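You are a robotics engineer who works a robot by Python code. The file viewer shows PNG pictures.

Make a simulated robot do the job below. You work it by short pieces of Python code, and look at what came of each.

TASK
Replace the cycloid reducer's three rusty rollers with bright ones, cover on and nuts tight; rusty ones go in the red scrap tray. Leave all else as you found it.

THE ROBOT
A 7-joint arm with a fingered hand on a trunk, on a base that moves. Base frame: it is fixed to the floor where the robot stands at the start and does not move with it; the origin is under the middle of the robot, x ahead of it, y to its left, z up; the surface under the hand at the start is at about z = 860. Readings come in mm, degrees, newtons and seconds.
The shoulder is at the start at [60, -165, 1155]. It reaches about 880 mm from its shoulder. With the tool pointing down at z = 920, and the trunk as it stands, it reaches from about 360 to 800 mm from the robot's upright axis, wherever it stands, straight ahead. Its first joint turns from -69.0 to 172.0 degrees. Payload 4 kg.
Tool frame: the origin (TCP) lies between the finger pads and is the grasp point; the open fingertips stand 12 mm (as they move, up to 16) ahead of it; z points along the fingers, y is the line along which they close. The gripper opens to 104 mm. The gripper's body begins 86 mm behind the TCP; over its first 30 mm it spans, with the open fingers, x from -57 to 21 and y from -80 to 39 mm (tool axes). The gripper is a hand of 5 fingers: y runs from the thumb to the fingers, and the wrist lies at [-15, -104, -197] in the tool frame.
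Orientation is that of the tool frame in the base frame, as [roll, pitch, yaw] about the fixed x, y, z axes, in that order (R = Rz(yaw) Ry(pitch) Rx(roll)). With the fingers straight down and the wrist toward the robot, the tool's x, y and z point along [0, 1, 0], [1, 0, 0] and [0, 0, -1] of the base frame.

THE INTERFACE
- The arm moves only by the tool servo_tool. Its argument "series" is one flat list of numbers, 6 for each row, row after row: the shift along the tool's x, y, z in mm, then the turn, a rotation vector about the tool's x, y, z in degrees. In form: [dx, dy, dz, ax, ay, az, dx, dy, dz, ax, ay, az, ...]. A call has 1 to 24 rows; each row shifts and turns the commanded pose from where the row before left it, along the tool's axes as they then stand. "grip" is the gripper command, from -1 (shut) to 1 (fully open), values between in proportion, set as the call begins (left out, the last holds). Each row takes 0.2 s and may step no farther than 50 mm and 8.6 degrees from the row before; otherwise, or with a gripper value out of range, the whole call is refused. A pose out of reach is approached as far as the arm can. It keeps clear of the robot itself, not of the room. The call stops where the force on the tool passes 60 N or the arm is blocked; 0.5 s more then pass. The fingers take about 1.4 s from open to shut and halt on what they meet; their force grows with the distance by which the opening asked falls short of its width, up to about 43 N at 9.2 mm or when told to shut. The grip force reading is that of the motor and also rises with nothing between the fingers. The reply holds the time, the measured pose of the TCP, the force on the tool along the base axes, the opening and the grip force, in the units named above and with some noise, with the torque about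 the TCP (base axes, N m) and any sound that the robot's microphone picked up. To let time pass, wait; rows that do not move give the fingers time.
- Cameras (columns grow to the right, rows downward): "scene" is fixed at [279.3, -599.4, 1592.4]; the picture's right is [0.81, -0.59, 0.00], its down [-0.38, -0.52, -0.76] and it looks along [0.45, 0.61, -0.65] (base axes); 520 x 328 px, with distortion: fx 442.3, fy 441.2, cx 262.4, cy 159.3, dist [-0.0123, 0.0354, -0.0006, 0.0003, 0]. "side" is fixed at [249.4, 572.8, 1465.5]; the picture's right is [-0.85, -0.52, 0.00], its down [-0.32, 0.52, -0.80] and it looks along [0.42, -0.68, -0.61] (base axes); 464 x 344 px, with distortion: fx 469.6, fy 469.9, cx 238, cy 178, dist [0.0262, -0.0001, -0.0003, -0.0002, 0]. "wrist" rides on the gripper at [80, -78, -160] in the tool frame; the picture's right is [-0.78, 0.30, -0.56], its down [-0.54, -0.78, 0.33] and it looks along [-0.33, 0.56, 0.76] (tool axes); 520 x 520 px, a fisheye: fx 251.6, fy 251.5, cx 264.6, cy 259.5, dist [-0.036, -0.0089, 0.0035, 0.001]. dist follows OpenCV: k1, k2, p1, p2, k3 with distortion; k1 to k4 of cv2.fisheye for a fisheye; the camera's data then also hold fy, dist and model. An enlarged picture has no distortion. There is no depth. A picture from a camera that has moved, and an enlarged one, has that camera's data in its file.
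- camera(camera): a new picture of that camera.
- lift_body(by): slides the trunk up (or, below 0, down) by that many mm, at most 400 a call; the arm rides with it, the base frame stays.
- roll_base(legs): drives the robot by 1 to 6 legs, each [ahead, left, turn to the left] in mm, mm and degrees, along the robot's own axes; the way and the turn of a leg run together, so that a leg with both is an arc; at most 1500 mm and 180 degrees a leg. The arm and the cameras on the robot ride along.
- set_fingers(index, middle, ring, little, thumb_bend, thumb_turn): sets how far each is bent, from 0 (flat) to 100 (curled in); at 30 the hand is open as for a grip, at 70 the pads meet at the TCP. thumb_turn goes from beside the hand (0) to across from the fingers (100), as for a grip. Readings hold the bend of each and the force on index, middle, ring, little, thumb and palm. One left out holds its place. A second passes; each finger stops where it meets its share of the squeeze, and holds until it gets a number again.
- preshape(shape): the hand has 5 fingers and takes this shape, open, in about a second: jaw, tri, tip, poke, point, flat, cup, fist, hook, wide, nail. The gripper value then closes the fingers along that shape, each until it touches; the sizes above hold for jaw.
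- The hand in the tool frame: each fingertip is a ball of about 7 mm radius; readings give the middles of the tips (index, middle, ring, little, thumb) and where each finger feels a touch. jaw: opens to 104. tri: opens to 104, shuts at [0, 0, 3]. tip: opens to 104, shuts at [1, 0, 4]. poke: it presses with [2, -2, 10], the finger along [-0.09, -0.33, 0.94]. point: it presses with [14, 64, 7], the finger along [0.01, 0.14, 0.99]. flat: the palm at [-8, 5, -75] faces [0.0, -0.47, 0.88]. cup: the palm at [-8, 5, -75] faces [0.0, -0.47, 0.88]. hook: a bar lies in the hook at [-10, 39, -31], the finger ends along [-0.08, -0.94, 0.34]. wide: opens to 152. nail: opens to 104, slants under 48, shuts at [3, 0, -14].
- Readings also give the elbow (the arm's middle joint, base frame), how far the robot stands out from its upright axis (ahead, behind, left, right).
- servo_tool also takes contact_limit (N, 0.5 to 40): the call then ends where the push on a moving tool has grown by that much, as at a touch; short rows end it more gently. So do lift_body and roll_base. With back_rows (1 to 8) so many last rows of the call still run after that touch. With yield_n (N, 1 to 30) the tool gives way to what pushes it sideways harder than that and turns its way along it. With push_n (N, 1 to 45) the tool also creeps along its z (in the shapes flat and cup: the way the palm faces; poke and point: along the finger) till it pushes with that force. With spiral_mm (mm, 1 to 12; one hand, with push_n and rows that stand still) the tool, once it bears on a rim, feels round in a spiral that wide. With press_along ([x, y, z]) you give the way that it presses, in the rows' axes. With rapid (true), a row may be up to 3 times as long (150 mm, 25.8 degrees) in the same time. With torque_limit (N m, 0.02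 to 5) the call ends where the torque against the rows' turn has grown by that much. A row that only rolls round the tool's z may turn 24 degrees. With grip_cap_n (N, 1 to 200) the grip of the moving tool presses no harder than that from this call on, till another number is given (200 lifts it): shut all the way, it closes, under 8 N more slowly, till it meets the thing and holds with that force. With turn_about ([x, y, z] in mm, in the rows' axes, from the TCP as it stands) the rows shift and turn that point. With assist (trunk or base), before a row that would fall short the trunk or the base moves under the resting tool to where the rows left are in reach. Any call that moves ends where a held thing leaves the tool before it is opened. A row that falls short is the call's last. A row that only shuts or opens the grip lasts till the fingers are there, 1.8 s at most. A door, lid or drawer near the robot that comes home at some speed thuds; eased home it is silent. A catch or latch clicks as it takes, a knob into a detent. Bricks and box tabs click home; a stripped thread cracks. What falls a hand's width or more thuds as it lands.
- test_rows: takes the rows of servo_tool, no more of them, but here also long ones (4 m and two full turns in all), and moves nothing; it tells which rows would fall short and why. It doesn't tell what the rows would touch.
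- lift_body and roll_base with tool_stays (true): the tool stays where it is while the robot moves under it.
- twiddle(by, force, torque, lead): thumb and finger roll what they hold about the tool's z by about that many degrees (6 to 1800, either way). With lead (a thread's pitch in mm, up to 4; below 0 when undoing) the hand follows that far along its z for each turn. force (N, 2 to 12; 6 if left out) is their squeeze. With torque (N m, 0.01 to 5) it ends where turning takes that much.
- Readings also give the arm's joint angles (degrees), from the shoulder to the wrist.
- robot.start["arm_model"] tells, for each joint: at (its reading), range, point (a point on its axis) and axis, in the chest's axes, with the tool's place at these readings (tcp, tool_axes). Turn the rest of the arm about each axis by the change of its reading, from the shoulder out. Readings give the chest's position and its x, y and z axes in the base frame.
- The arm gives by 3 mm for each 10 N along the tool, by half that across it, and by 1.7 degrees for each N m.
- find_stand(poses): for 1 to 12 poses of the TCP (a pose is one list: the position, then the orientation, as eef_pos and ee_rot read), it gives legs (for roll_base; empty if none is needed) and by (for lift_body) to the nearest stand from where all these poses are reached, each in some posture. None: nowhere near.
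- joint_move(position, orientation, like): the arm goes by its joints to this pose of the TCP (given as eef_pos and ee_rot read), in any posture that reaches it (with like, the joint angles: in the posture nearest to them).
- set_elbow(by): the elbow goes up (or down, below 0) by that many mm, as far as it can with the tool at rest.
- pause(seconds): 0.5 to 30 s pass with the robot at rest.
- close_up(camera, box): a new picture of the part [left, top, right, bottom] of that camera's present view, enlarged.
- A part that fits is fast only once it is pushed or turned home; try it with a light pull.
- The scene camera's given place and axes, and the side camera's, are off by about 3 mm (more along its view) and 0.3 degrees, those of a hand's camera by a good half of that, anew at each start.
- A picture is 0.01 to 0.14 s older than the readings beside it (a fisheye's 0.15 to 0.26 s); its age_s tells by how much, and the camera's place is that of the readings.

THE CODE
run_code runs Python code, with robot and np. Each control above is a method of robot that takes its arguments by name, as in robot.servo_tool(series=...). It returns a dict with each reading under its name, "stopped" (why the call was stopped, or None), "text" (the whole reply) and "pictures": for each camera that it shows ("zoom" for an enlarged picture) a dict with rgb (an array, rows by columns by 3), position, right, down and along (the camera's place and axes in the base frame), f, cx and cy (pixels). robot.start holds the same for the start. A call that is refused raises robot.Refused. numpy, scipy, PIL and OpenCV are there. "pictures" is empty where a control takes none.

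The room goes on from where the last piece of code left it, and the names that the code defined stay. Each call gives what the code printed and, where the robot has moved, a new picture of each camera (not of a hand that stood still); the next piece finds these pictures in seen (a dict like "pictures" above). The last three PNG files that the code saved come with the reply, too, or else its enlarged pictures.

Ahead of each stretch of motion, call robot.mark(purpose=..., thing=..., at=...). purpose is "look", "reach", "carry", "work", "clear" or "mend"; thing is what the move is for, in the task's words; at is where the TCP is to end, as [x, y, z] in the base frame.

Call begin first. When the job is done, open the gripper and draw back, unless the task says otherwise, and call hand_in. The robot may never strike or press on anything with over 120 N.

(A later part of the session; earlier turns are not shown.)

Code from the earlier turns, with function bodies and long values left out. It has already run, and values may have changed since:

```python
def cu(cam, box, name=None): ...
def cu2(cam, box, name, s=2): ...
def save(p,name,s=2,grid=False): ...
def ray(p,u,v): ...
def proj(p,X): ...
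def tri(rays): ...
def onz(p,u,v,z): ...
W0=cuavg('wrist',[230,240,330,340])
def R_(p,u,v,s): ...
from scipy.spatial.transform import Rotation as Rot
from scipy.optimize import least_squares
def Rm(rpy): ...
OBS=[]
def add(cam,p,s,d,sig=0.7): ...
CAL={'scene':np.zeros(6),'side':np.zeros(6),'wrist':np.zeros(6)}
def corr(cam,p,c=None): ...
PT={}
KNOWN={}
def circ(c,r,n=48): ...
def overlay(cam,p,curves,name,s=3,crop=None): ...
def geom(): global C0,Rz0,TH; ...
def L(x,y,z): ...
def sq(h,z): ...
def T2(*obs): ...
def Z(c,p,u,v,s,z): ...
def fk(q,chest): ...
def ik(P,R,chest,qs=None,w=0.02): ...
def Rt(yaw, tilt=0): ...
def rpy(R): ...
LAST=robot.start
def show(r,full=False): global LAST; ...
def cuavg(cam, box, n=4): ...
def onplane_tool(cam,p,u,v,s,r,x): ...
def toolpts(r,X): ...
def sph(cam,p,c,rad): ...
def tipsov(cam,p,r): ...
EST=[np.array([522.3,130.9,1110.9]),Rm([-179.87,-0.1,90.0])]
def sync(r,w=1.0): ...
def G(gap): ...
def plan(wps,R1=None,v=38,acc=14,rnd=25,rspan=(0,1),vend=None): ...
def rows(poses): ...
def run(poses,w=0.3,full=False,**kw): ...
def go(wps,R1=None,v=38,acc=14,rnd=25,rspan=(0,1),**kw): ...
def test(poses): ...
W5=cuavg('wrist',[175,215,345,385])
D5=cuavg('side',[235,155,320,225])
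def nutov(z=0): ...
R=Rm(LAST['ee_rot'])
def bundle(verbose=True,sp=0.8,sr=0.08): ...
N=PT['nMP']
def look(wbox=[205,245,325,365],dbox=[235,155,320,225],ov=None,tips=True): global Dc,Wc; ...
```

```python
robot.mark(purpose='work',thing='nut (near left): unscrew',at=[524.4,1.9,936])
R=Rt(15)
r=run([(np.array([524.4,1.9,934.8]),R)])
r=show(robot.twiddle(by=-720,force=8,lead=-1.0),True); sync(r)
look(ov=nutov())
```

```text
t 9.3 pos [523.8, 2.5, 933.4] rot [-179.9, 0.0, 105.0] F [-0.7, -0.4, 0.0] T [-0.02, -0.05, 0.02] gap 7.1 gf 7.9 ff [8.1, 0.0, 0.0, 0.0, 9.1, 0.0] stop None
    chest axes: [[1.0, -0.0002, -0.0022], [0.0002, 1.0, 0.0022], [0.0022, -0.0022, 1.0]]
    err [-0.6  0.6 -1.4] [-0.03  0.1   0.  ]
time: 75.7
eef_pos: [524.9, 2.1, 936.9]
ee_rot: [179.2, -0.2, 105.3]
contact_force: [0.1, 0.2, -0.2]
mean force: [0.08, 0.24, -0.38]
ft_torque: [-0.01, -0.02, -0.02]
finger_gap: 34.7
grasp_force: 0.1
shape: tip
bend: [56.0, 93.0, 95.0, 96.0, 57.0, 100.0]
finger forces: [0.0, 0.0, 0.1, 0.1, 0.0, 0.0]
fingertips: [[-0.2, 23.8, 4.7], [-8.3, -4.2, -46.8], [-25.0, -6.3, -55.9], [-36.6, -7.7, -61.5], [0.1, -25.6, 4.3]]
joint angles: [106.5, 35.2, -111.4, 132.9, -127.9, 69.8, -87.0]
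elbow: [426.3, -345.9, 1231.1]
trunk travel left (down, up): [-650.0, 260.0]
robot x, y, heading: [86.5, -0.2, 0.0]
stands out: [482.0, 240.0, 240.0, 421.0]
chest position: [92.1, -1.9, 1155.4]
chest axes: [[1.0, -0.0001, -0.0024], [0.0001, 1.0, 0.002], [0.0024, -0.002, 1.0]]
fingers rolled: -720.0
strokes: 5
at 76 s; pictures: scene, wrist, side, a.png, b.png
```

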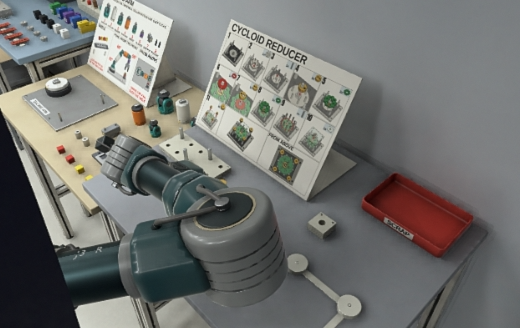

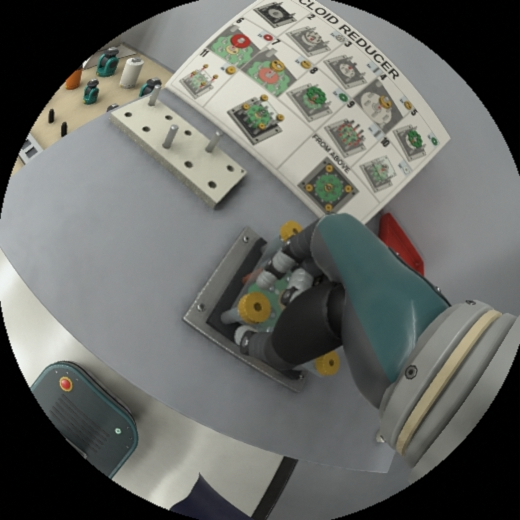

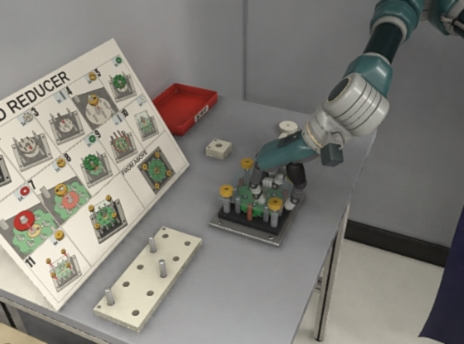

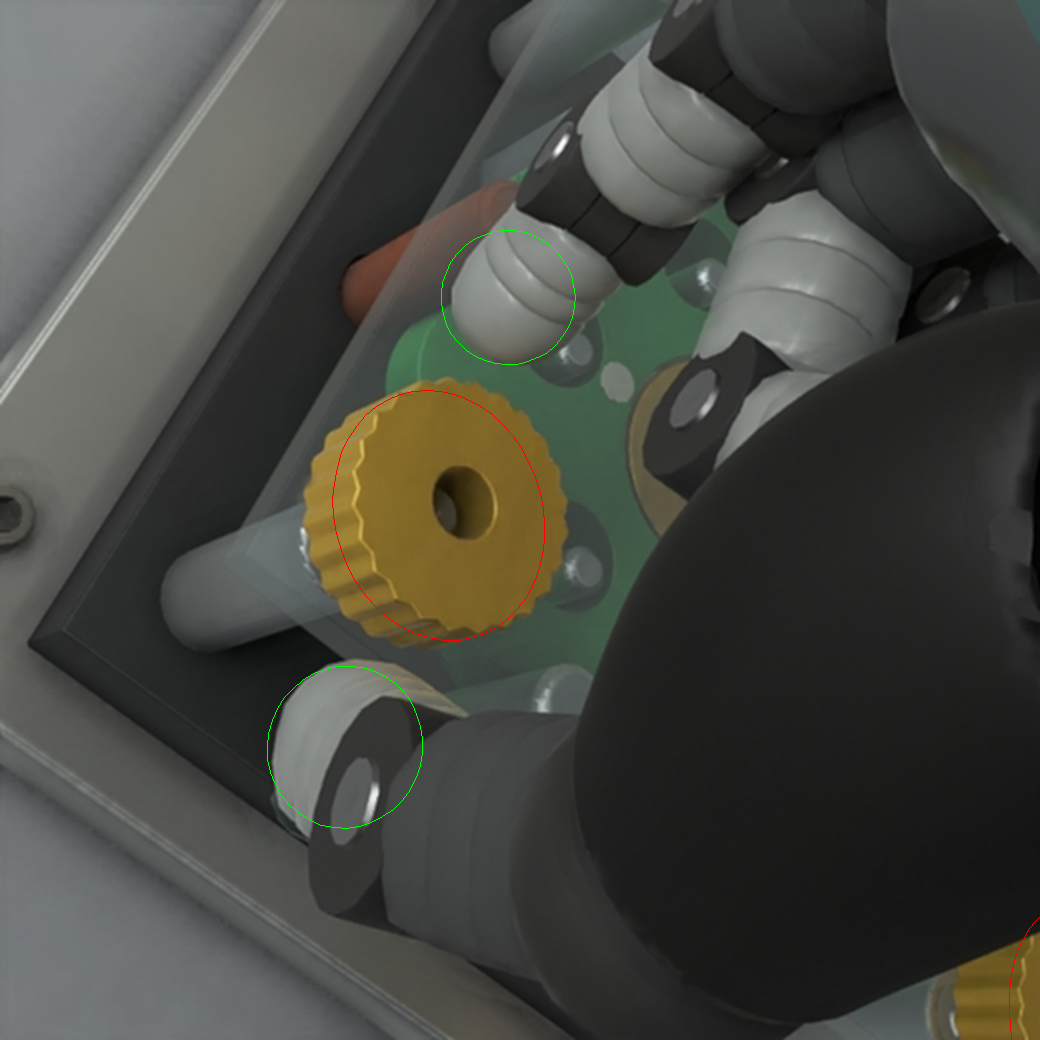

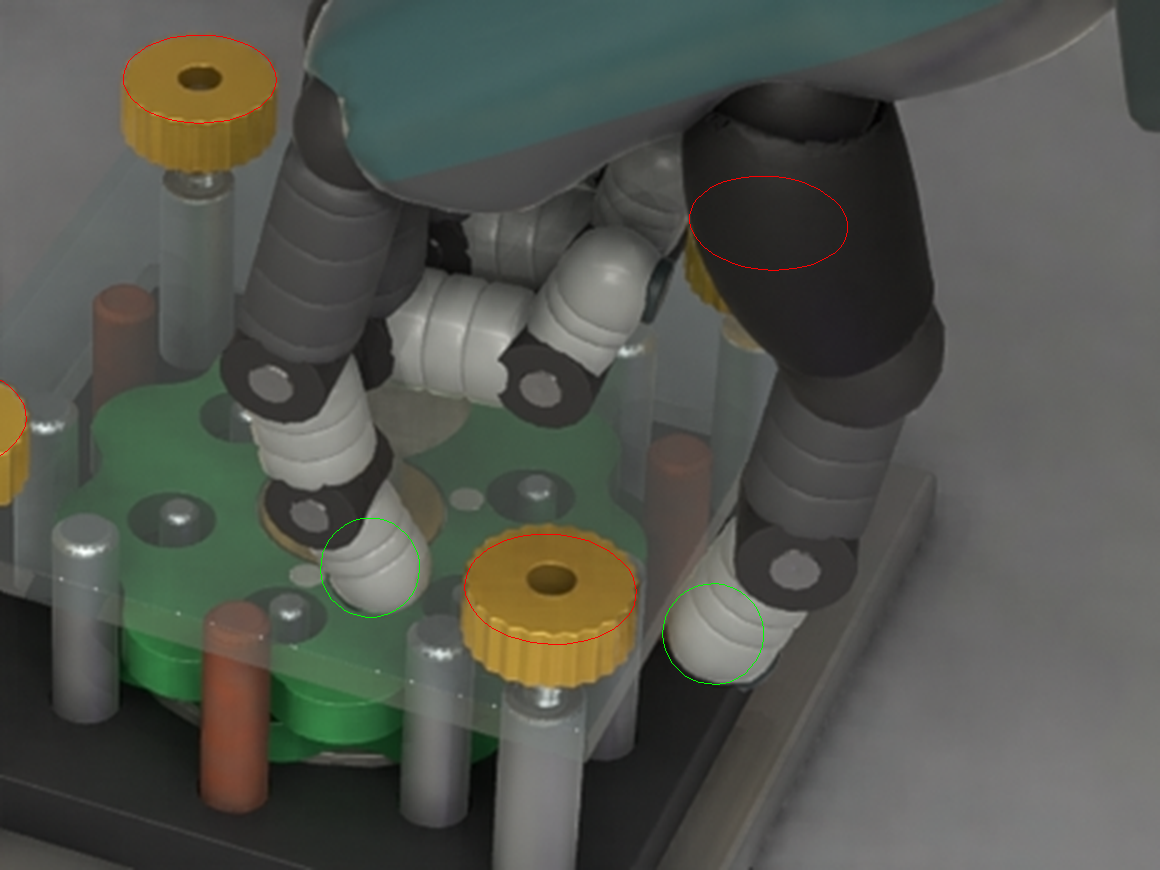

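```python
r=show(robot.twiddle(by=-1800,force=8,lead=-1.0),True); sync(r)
look(ov=nutov())
```

```text
time: 146.4
eef_pos: [523.1, 1.4, 946.5]
ee_rot: [179.2, -0.4, 135.5]
contact_force: [0.0, 0.0, -0.2]
ft_torque: [-0.01, 0.0, 0.03]
finger_gap: 18.0
grasp_force: 8.1
shape: tip
bend: [63.0, 100.0, 100.0, 100.0, 63.0, 100.0]
finger forces: [7.1, 0.0, 0.0, 0.1, 7.2, 0.1]
fingertips: [[1.3, 14.8, 3.8], [-8.0, -2.8, -59.4], [-25.8, -4.1, -65.9], [-37.0, -4.9, -69.8], [0.3, -16.0, 2.3]]
touch: [[0.7, 11.0, 3.8], -, -, -, [0.4, -11.5, 2.7]]
joint angles: [108.4, 43.8, -112.7, 129.3, -115.8, 46.4, -127.6]
elbow: [397.2, -389.1, 1228.7]
trunk travel left (down, up): [-650.0, 260.0]
robot x, y, heading: [86.5, -0.2, 0.0]
stands out: [495.0, 240.0, 240.0, 463.0]
chest position: [92.0, -2.2, 1155.4]
chest axes: [[1.0, -0.0001, -0.0023], [0.0001, 1.0, 0.0023], [0.0023, -0.0023, 1.0]]
fingers rolled: -930.0
strokes: 6
stopped: it has come off its thread and is still held
at 146 s; pictures: scene, wrist, side, a.png, b.png
```

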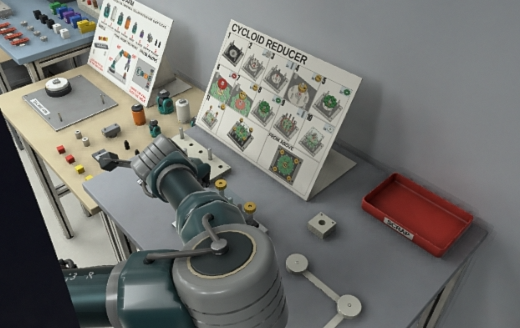

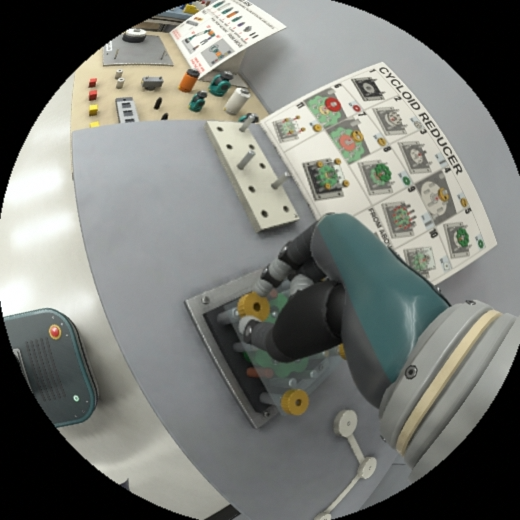

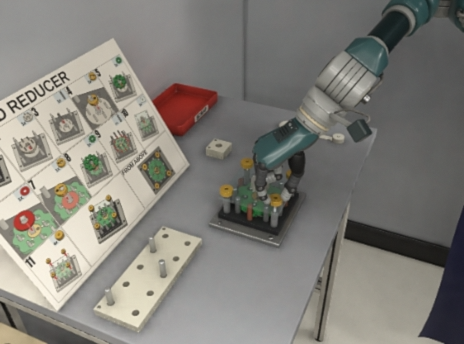

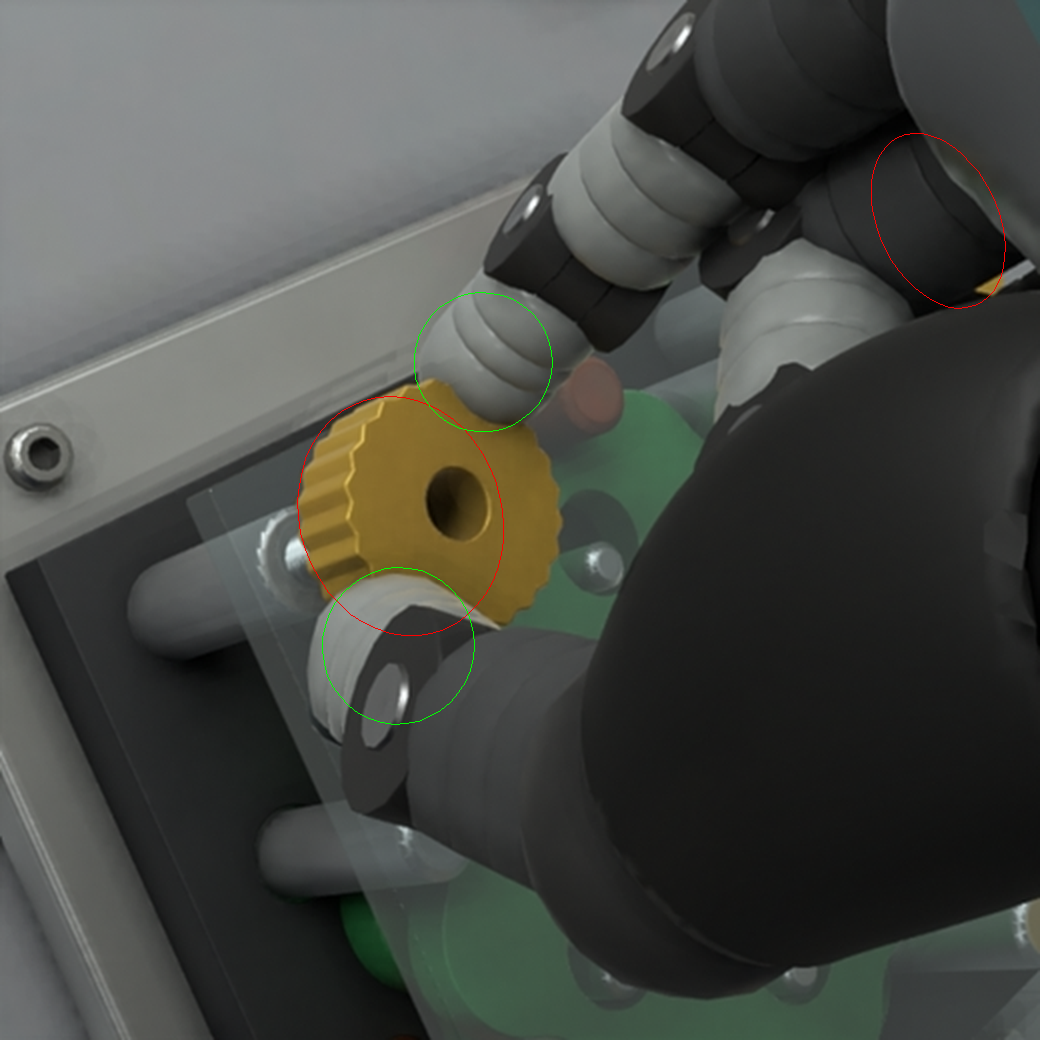

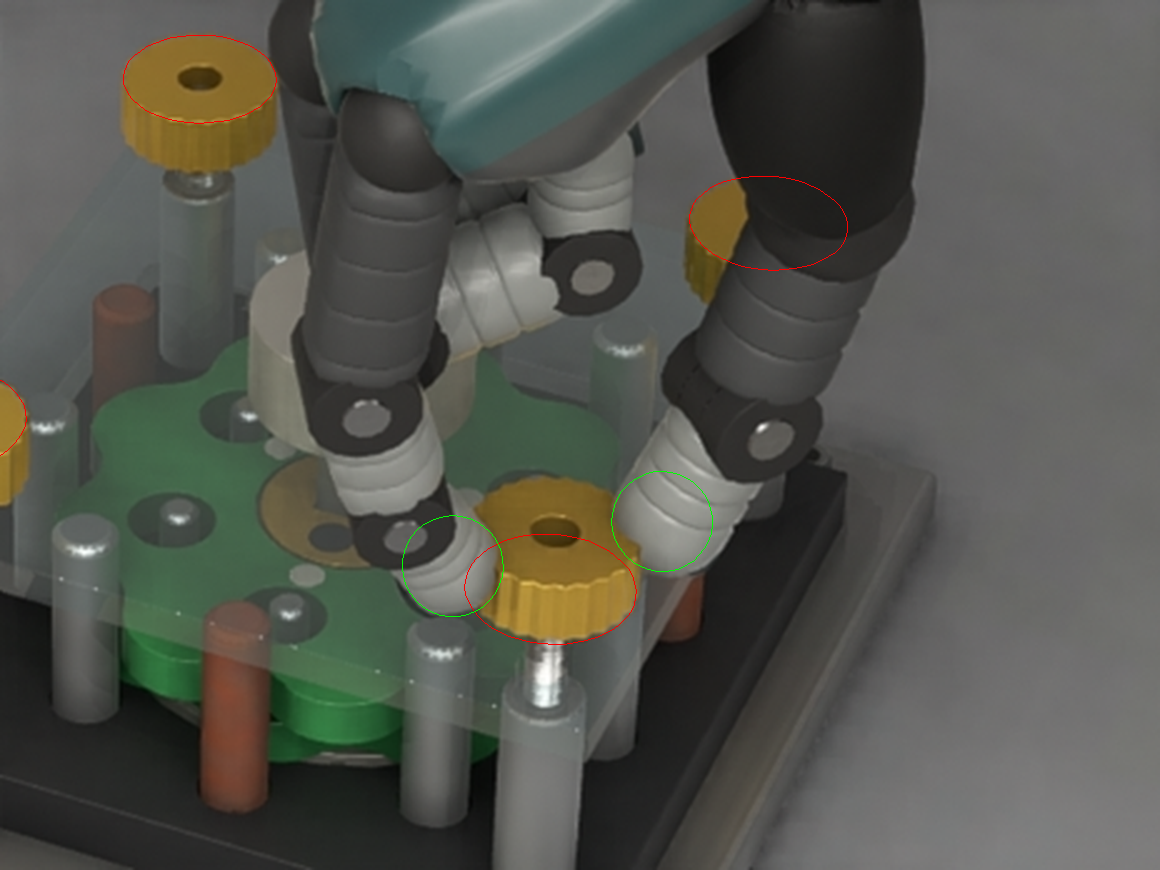

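```python
PARK={'nMP':np.array([485.,92]),'nPP':np.array([562.,102]),'nMM':np.array([532.,-180]),'nPM':np.array([602.,-166])}
p=PARK['nMP']; P=EST[0].copy()
robot.mark(purpose='carry',thing='nut (near left) to the table',at=[p[0],p[1],872])
r=go([[P[0],P[1],975],[p[0],p[1],975],[p[0],p[1],884]],Rt(15),v=30,acc=10,rnd=[16,40],rspan=(0.12,0.85))
Wc=cuavg('wrist',[205,245,325,365],3); Dc=cuavg('side',[255,215,335,290],3); overlay('wrist',Wc,tipsov('wrist',Wc,LAST),'a.png',2); overlay('side',Dc,tipsov('side',Dc,LAST),'b.png',2)
```

```text
t 149.0 pos [485.9, 91.3, 883.0] rot [179.8, 0.1, 105.1] F [-0.1, 0.1, 0.2] T [-0.01, 0.0, -0.04] gap 18.0 gf 7.8 ff [7.0, 0.0, 0.0, 0.1, 7.1, 0.1] stop None
    chest axes: [[1.0, -0.0001, -0.0025], [0.0001, 1.0, 0.0012], [0.0025, -0.0012, 1.0]]
    err [ 0.9 -0.7 -1. ] [-0.04 -0.22  0.1 ]
at 149 s; pictures: scene, wrist, side, a.png, b.png
```

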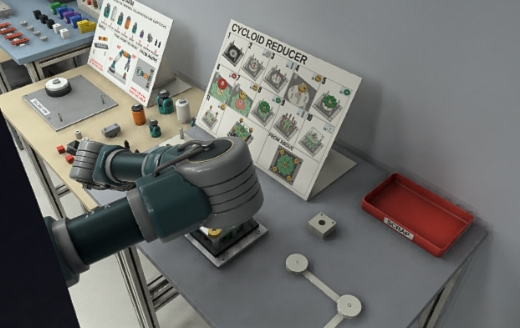

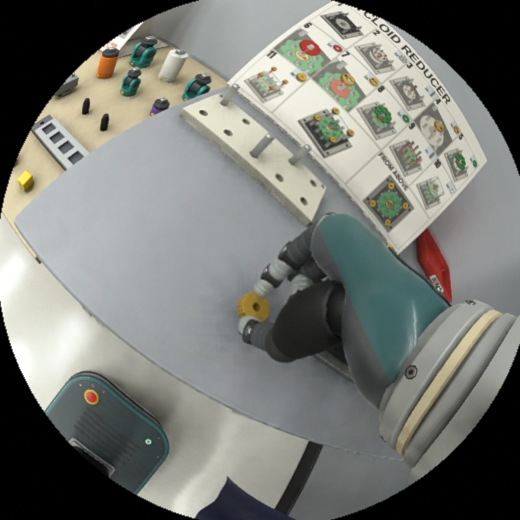

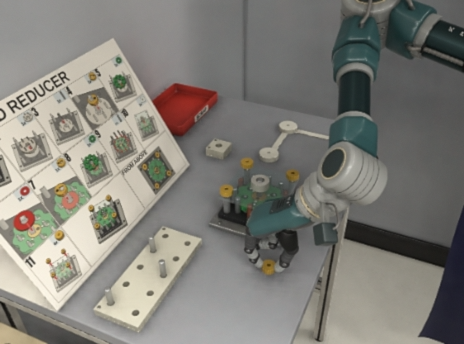

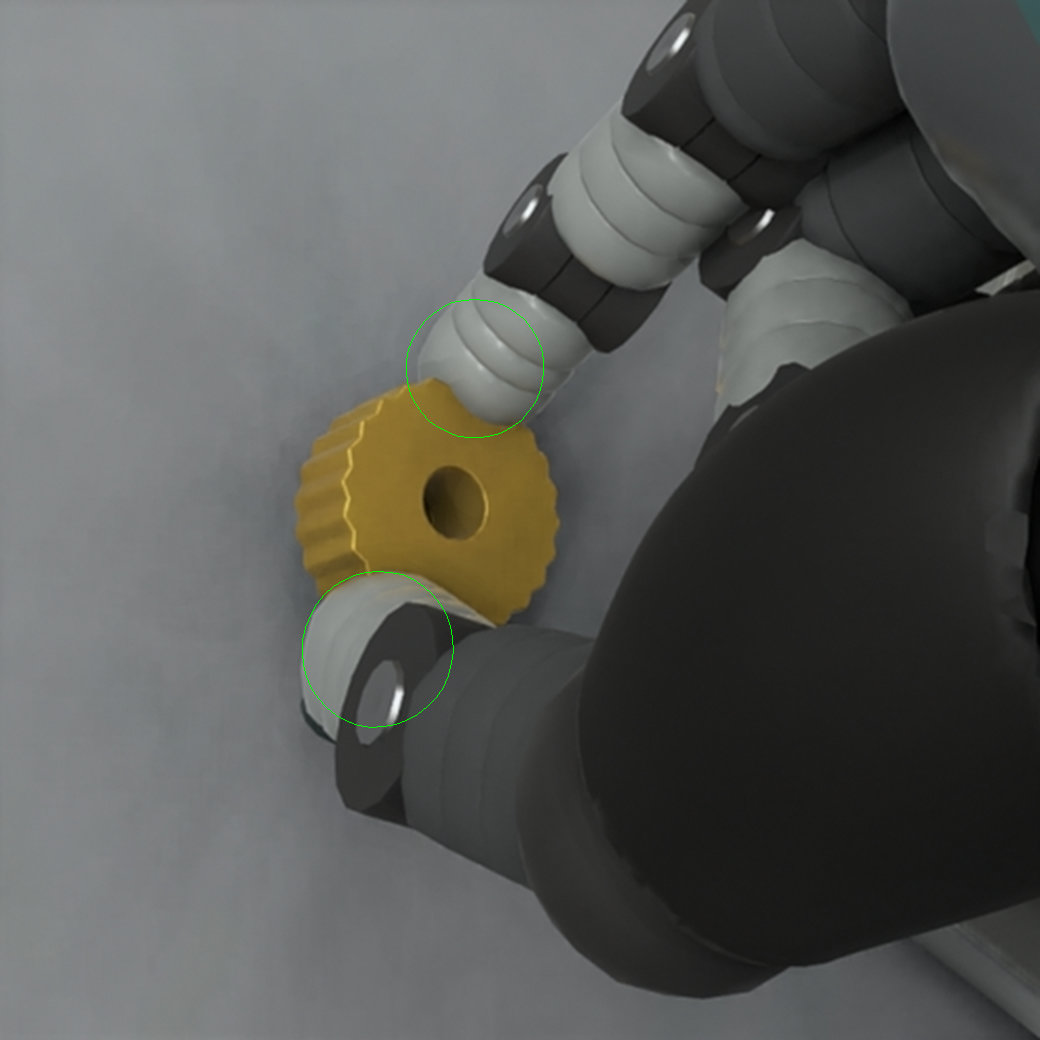

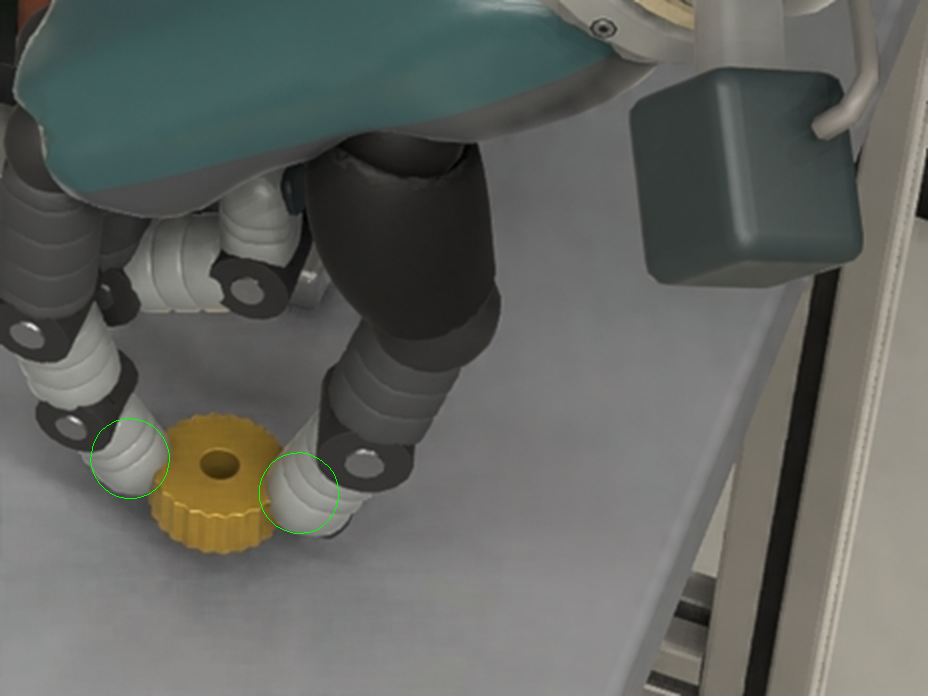

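```python
def line(P1,step,R1=None):
    P0,R0=EST; P1=np.array(P1,float); n=max(1,int(np.ceil(np.linalg.norm(P1-P0)/step))); R1=R0 if R1 is None else R1
    rv=Rot.from_matrix(R0.T@R1).as_rotvec()
    return [(P0+(P1-P0)*(i+1)/n,R0@Rot.from_rotvec(rv*(i+1)/n).as_matrix()) for i in range(n)]
r=run(line([p[0],p[1],868],2),contact_limit=2,full=True)
Wc=cuavg('wrist',[205,245,325,365],3); Dc=cuavg('side',[235,235,305,295],3); overlay('wrist',Wc,tipsov('wrist',Wc,LAST),'a.png',2); overlay('side',Dc,tipsov('side',Dc,LAST),'b.png',2)
```

```text
time: 150.9
eef_pos: [487.0, 90.4, 875.8]
ee_rot: [179.8, 0.1, 105.1]
contact_force: [-0.7, -0.1, 0.4]
ft_torque: [-0.01, 0.01, 0.02]
finger_gap: 17.9
grasp_force: 7.9
shape: tip
bend: [63.0, 100.0, 100.0, 100.0, 63.0, 100.0]
finger forces: [7.5, 0.1, 0.1, 0.0, 7.5, 0.0]
fingertips: [[1.3, 14.8, 3.8], [-8.0, -2.8, -59.4], [-25.8, -4.1, -65.9], [-37.0, -4.9, -69.8], [1.1, -15.9, 3.3]]
touch: [[1.4, 11.3, 4.3], -, -, -, [0.3, -11.4, 3.2]]
joint angles: [98.2, 13.9, -113.8, 126.9, -134.8, 77.0, -70.6]
elbow: [479.9, -229.0, 1195.6]
joints allow a turn about the tool's z of: [280.0, -70.0]
trunk travel left (down, up): [-651.0, 259.0]
robot x, y, heading: [86.5, -0.2, 0.0]
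stands out: [458.0, 240.0, 240.0, 305.0]
chest position: [91.8, -1.0, 1156.3]
chest axes: [[1.0, -0.0001, -0.0024], [0.0001, 1.0, 0.0012], [0.0024, -0.0012, 1.0]]
stopped in row 7: the force on the tool changed by as much as was asked; the commanded pose now lies on the row's line, as far along as the tool got
    err [ 2.  -1.6  7.8] [-0.03 -0.15  0.07]
at 151 s; pictures: scene, wrist, side, a.png, b.png
```

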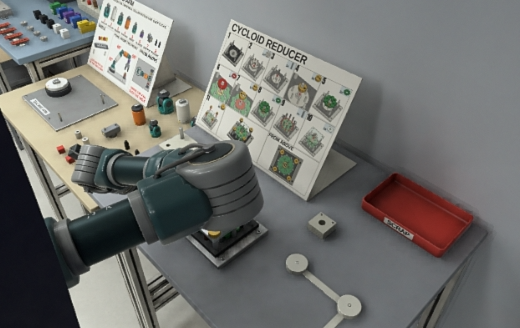

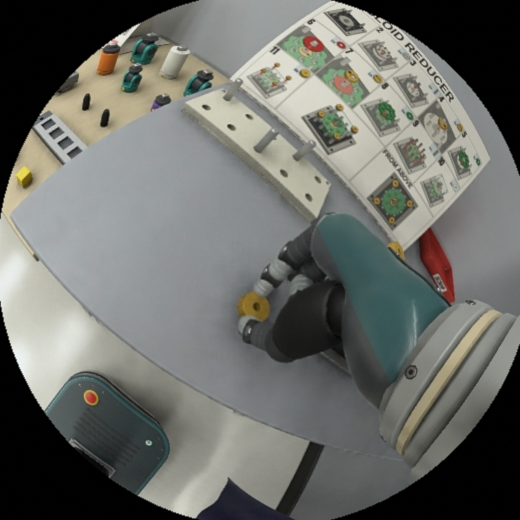

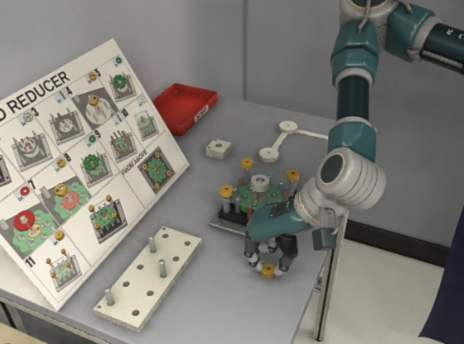

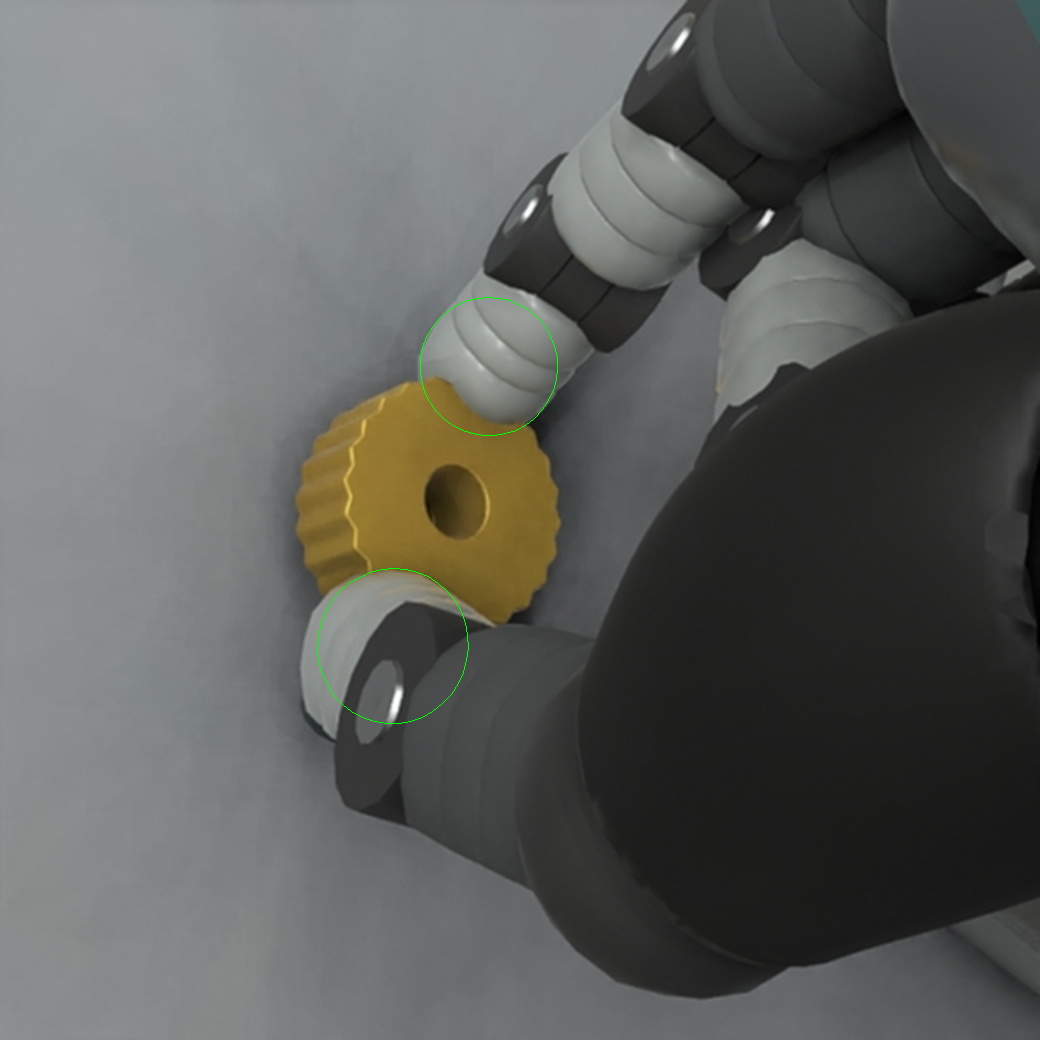

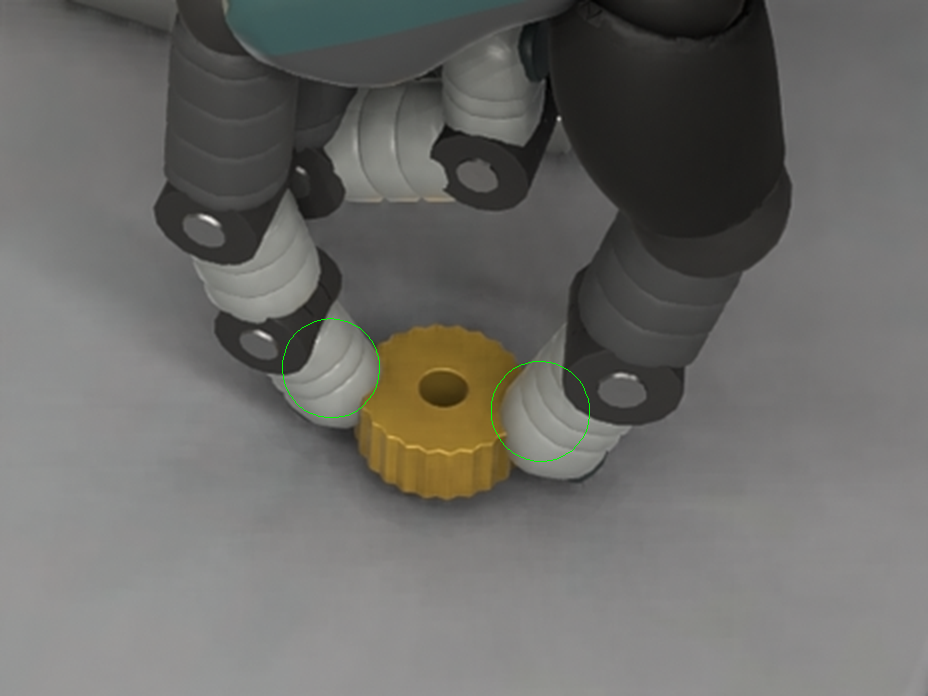

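```python
CS=[]
def camsample(p,r):
    R=Rm(r['ee_rot']); CS.append(np.r_[R.T@(p['position']-np.array(r['eef_pos'])),R.T@p['right'],R.T@p['down'],R.T@p['along']])
camsample(Wc,LAST); camsample(W0,robot.start)
CS+= [np.r_[80.78,-76.28,-159.13,CS[0][3:]],np.r_[79.29,-79.32,-158.92,CS[0][3:]]]
def wray(p,u,v,s):
    m=np.mean(CS,0); q=dict(p); q['position'],q['right'],q['down'],q['along']=m[:3],m[3:6],m[6:9],m[9:12]
    return R_(q,u,v,s)
def wz(p,u,v,s,z):
    o,d=wray(p,u,v,s); return o+d*(z-o[2])/d[2]
print(np.mean(CS,0)[:3], wz(Wc,457,502,2,0.5))
DL=np.array([1.5,0.4,0.0])
EST[0]=np.array([486,91.2,875.5]); EST[1]=Rt(15)
PARK['nMP']=np.array([486,91.2,875.5])
def hold(n): return [(EST[0].copy(),EST[1].copy()) for i in range(n)]
def to_nut(k,zc=975):
    N=PT[k]+DL; P=EST[0].copy()
    robot.mark(purpose='clear',thing='nut set down',at=[float(P[0]),float(P[1]),float(P[2])])
    run(hold(2),grip=G(40))
    robot.mark(purpose='reach',thing='nut '+NAME[k],at=[float(N[0]),float(N[1]),935.3])
    return go([[P[0],P[1],zc],[N[0],N[1],zc],[N[0],N[1],935.3]],Rt(15),v=32,acc=9,rnd=[45,22])
NAME={'nMP':'(near left)','nPP':'(far left)','nMM':'(near right)','nPM':'(far right)'}
r=to_nut('nPP')
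look(dbox=[195,150,280,220],ov=nutov()); camsample(Wc,LAST)
```

```text
[  79.55  -77.38 -159.35] [ 1.06 -2.09  0.5 ]
t 152.8 pos [484.1, 91.6, 876.5] rot [179.8, 0.1, 105.1] F [0.7, 0.4, -0.1] T [0.01, 0.0, 0.03] gap 40.3 gf 0.0 ff [0.1, 0.1, 0.0, 0.0, 0.1, 0.0] stop None
    chest axes: [[1.0, -0.0001, -0.0025], [0.0001, 1.0, 0.0012], [0.0025, -0.0012, 1.0]]
    err [-1.9  0.4  1. ] [-0.04 -0.22  0.1 ]
t 155.6 pos [617.9, 15.0, 935.8] rot [179.8, 0.1, 105.1] F [-0.7, 0.1, -0.9] T [-0.02, 0.02, -0.01] gap 40.4 gf 0.1 ff [0.0, 0.1, 0.0, 0.0, 0.1, 0.1] stop None
    chest axes: [[1.0, -0.0001, -0.0028], [0.0001, 1.0, 0.0018], [0.0028, -0.0018, 1.0]]
    err [0.29 1.01 0.5 ] [-0.04 -0.22  0.1 ]
at 156 s; pictures: scene, wrist, side, a.png, b.png
```

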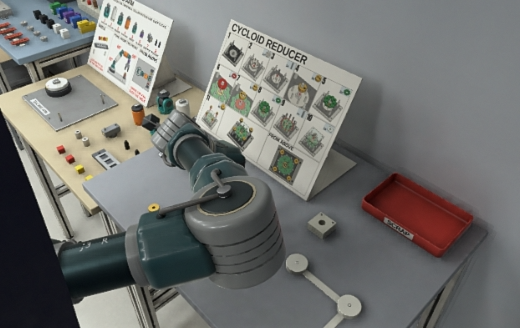

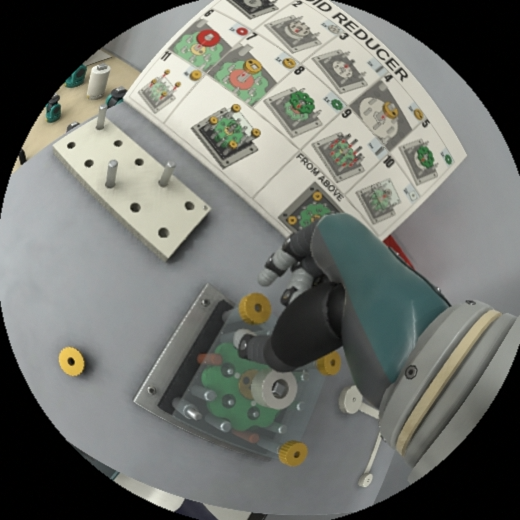

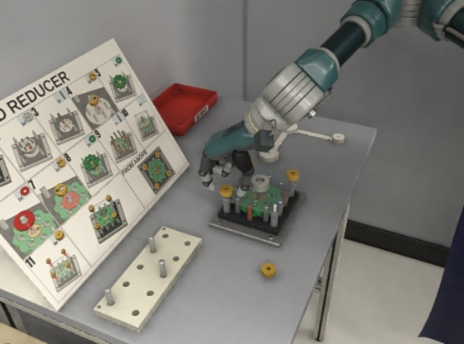

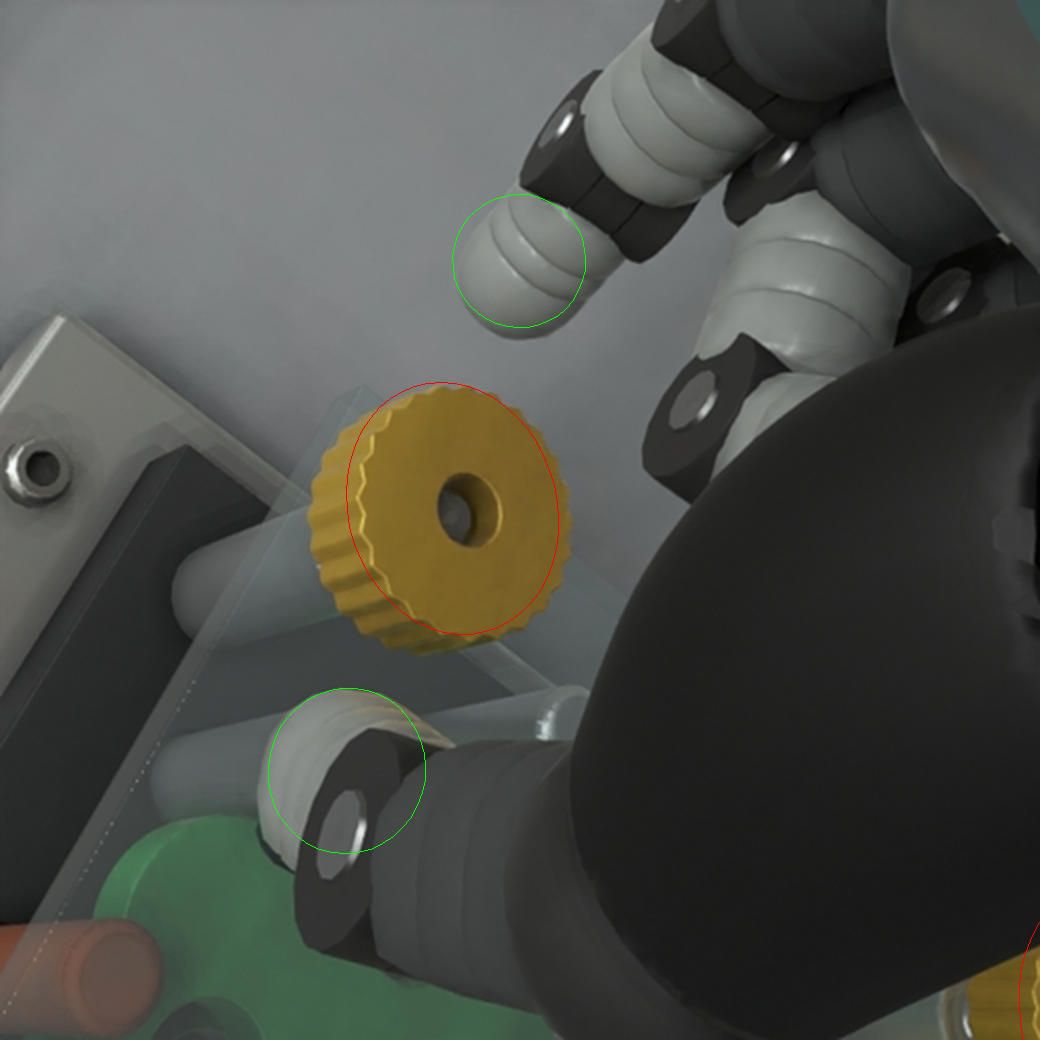

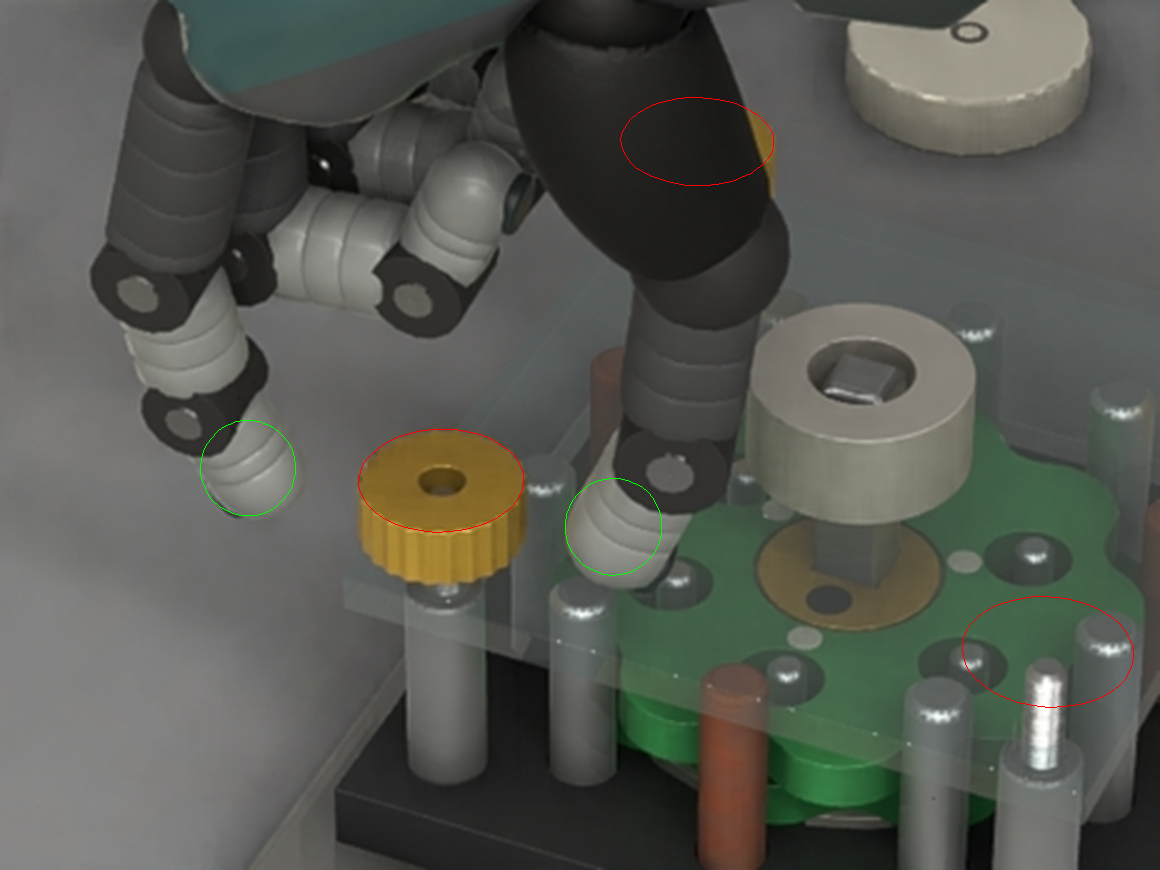

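```python
print(wz(Wc,470,510,2,0.5))
W6=cuavg('wrist',[120,270,340,490]); save(W6,'c.png',2.5)
robot.mark(purpose='work',thing='nut (far left): unscrew',at=[617.6,14,945])
r=show(robot.twiddle(by=-1800,force=8,lead=-1.0),True); sync(r)
look(dbox=[195,150,280,220],ov=nutov()); camsample(Wc,LAST)
```

```text
[-0.9  -2.05  0.5 ]
time: 229.0
eef_pos: [617.4, 13.1, 939.8]
ee_rot: [179.7, 0.2, 125.7]
contact_force: [-0.5, 0.5, -0.8]
mean force: [0.16, 0.63, 0.3]
ft_torque: [-0.01, -0.01, 0.0]
finger_gap: 25.9
grasp_force: 0.1
shape: tip
bend: [60.0, 93.0, 95.0, 96.0, 61.0, 100.0]
finger forces: [0.0, 0.1, 0.0, 0.0, 0.0, 0.0]
fingertips: [[-0.1, 20.0, 3.6], [-9.0, -3.8, -47.3], [-24.5, -7.0, -54.4], [-35.7, -7.4, -62.1], [-0.4, -19.6, 3.5]]
joint angles: [108.6, 34.2, -115.4, 111.8, -112.4, 44.5, -125.6]
elbow: [428.4, -339.1, 1238.4]
trunk travel left (down, up): [-649.0, 261.0]
robot x, y, heading: [86.5, -0.2, 0.0]
stands out: [583.0, 240.0, 240.0, 418.0]
chest position: [92.8, -2.8, 1155.3]
chest axes: [[1.0, 0.0, -0.0027], [0.0001, 1.0, 0.002], [0.0027, -0.002, 1.0]]
fingers rolled: -920.0
strokes: 6
at 229 s; pictures: scene, wrist, side, c.png, a.png, b.png
```

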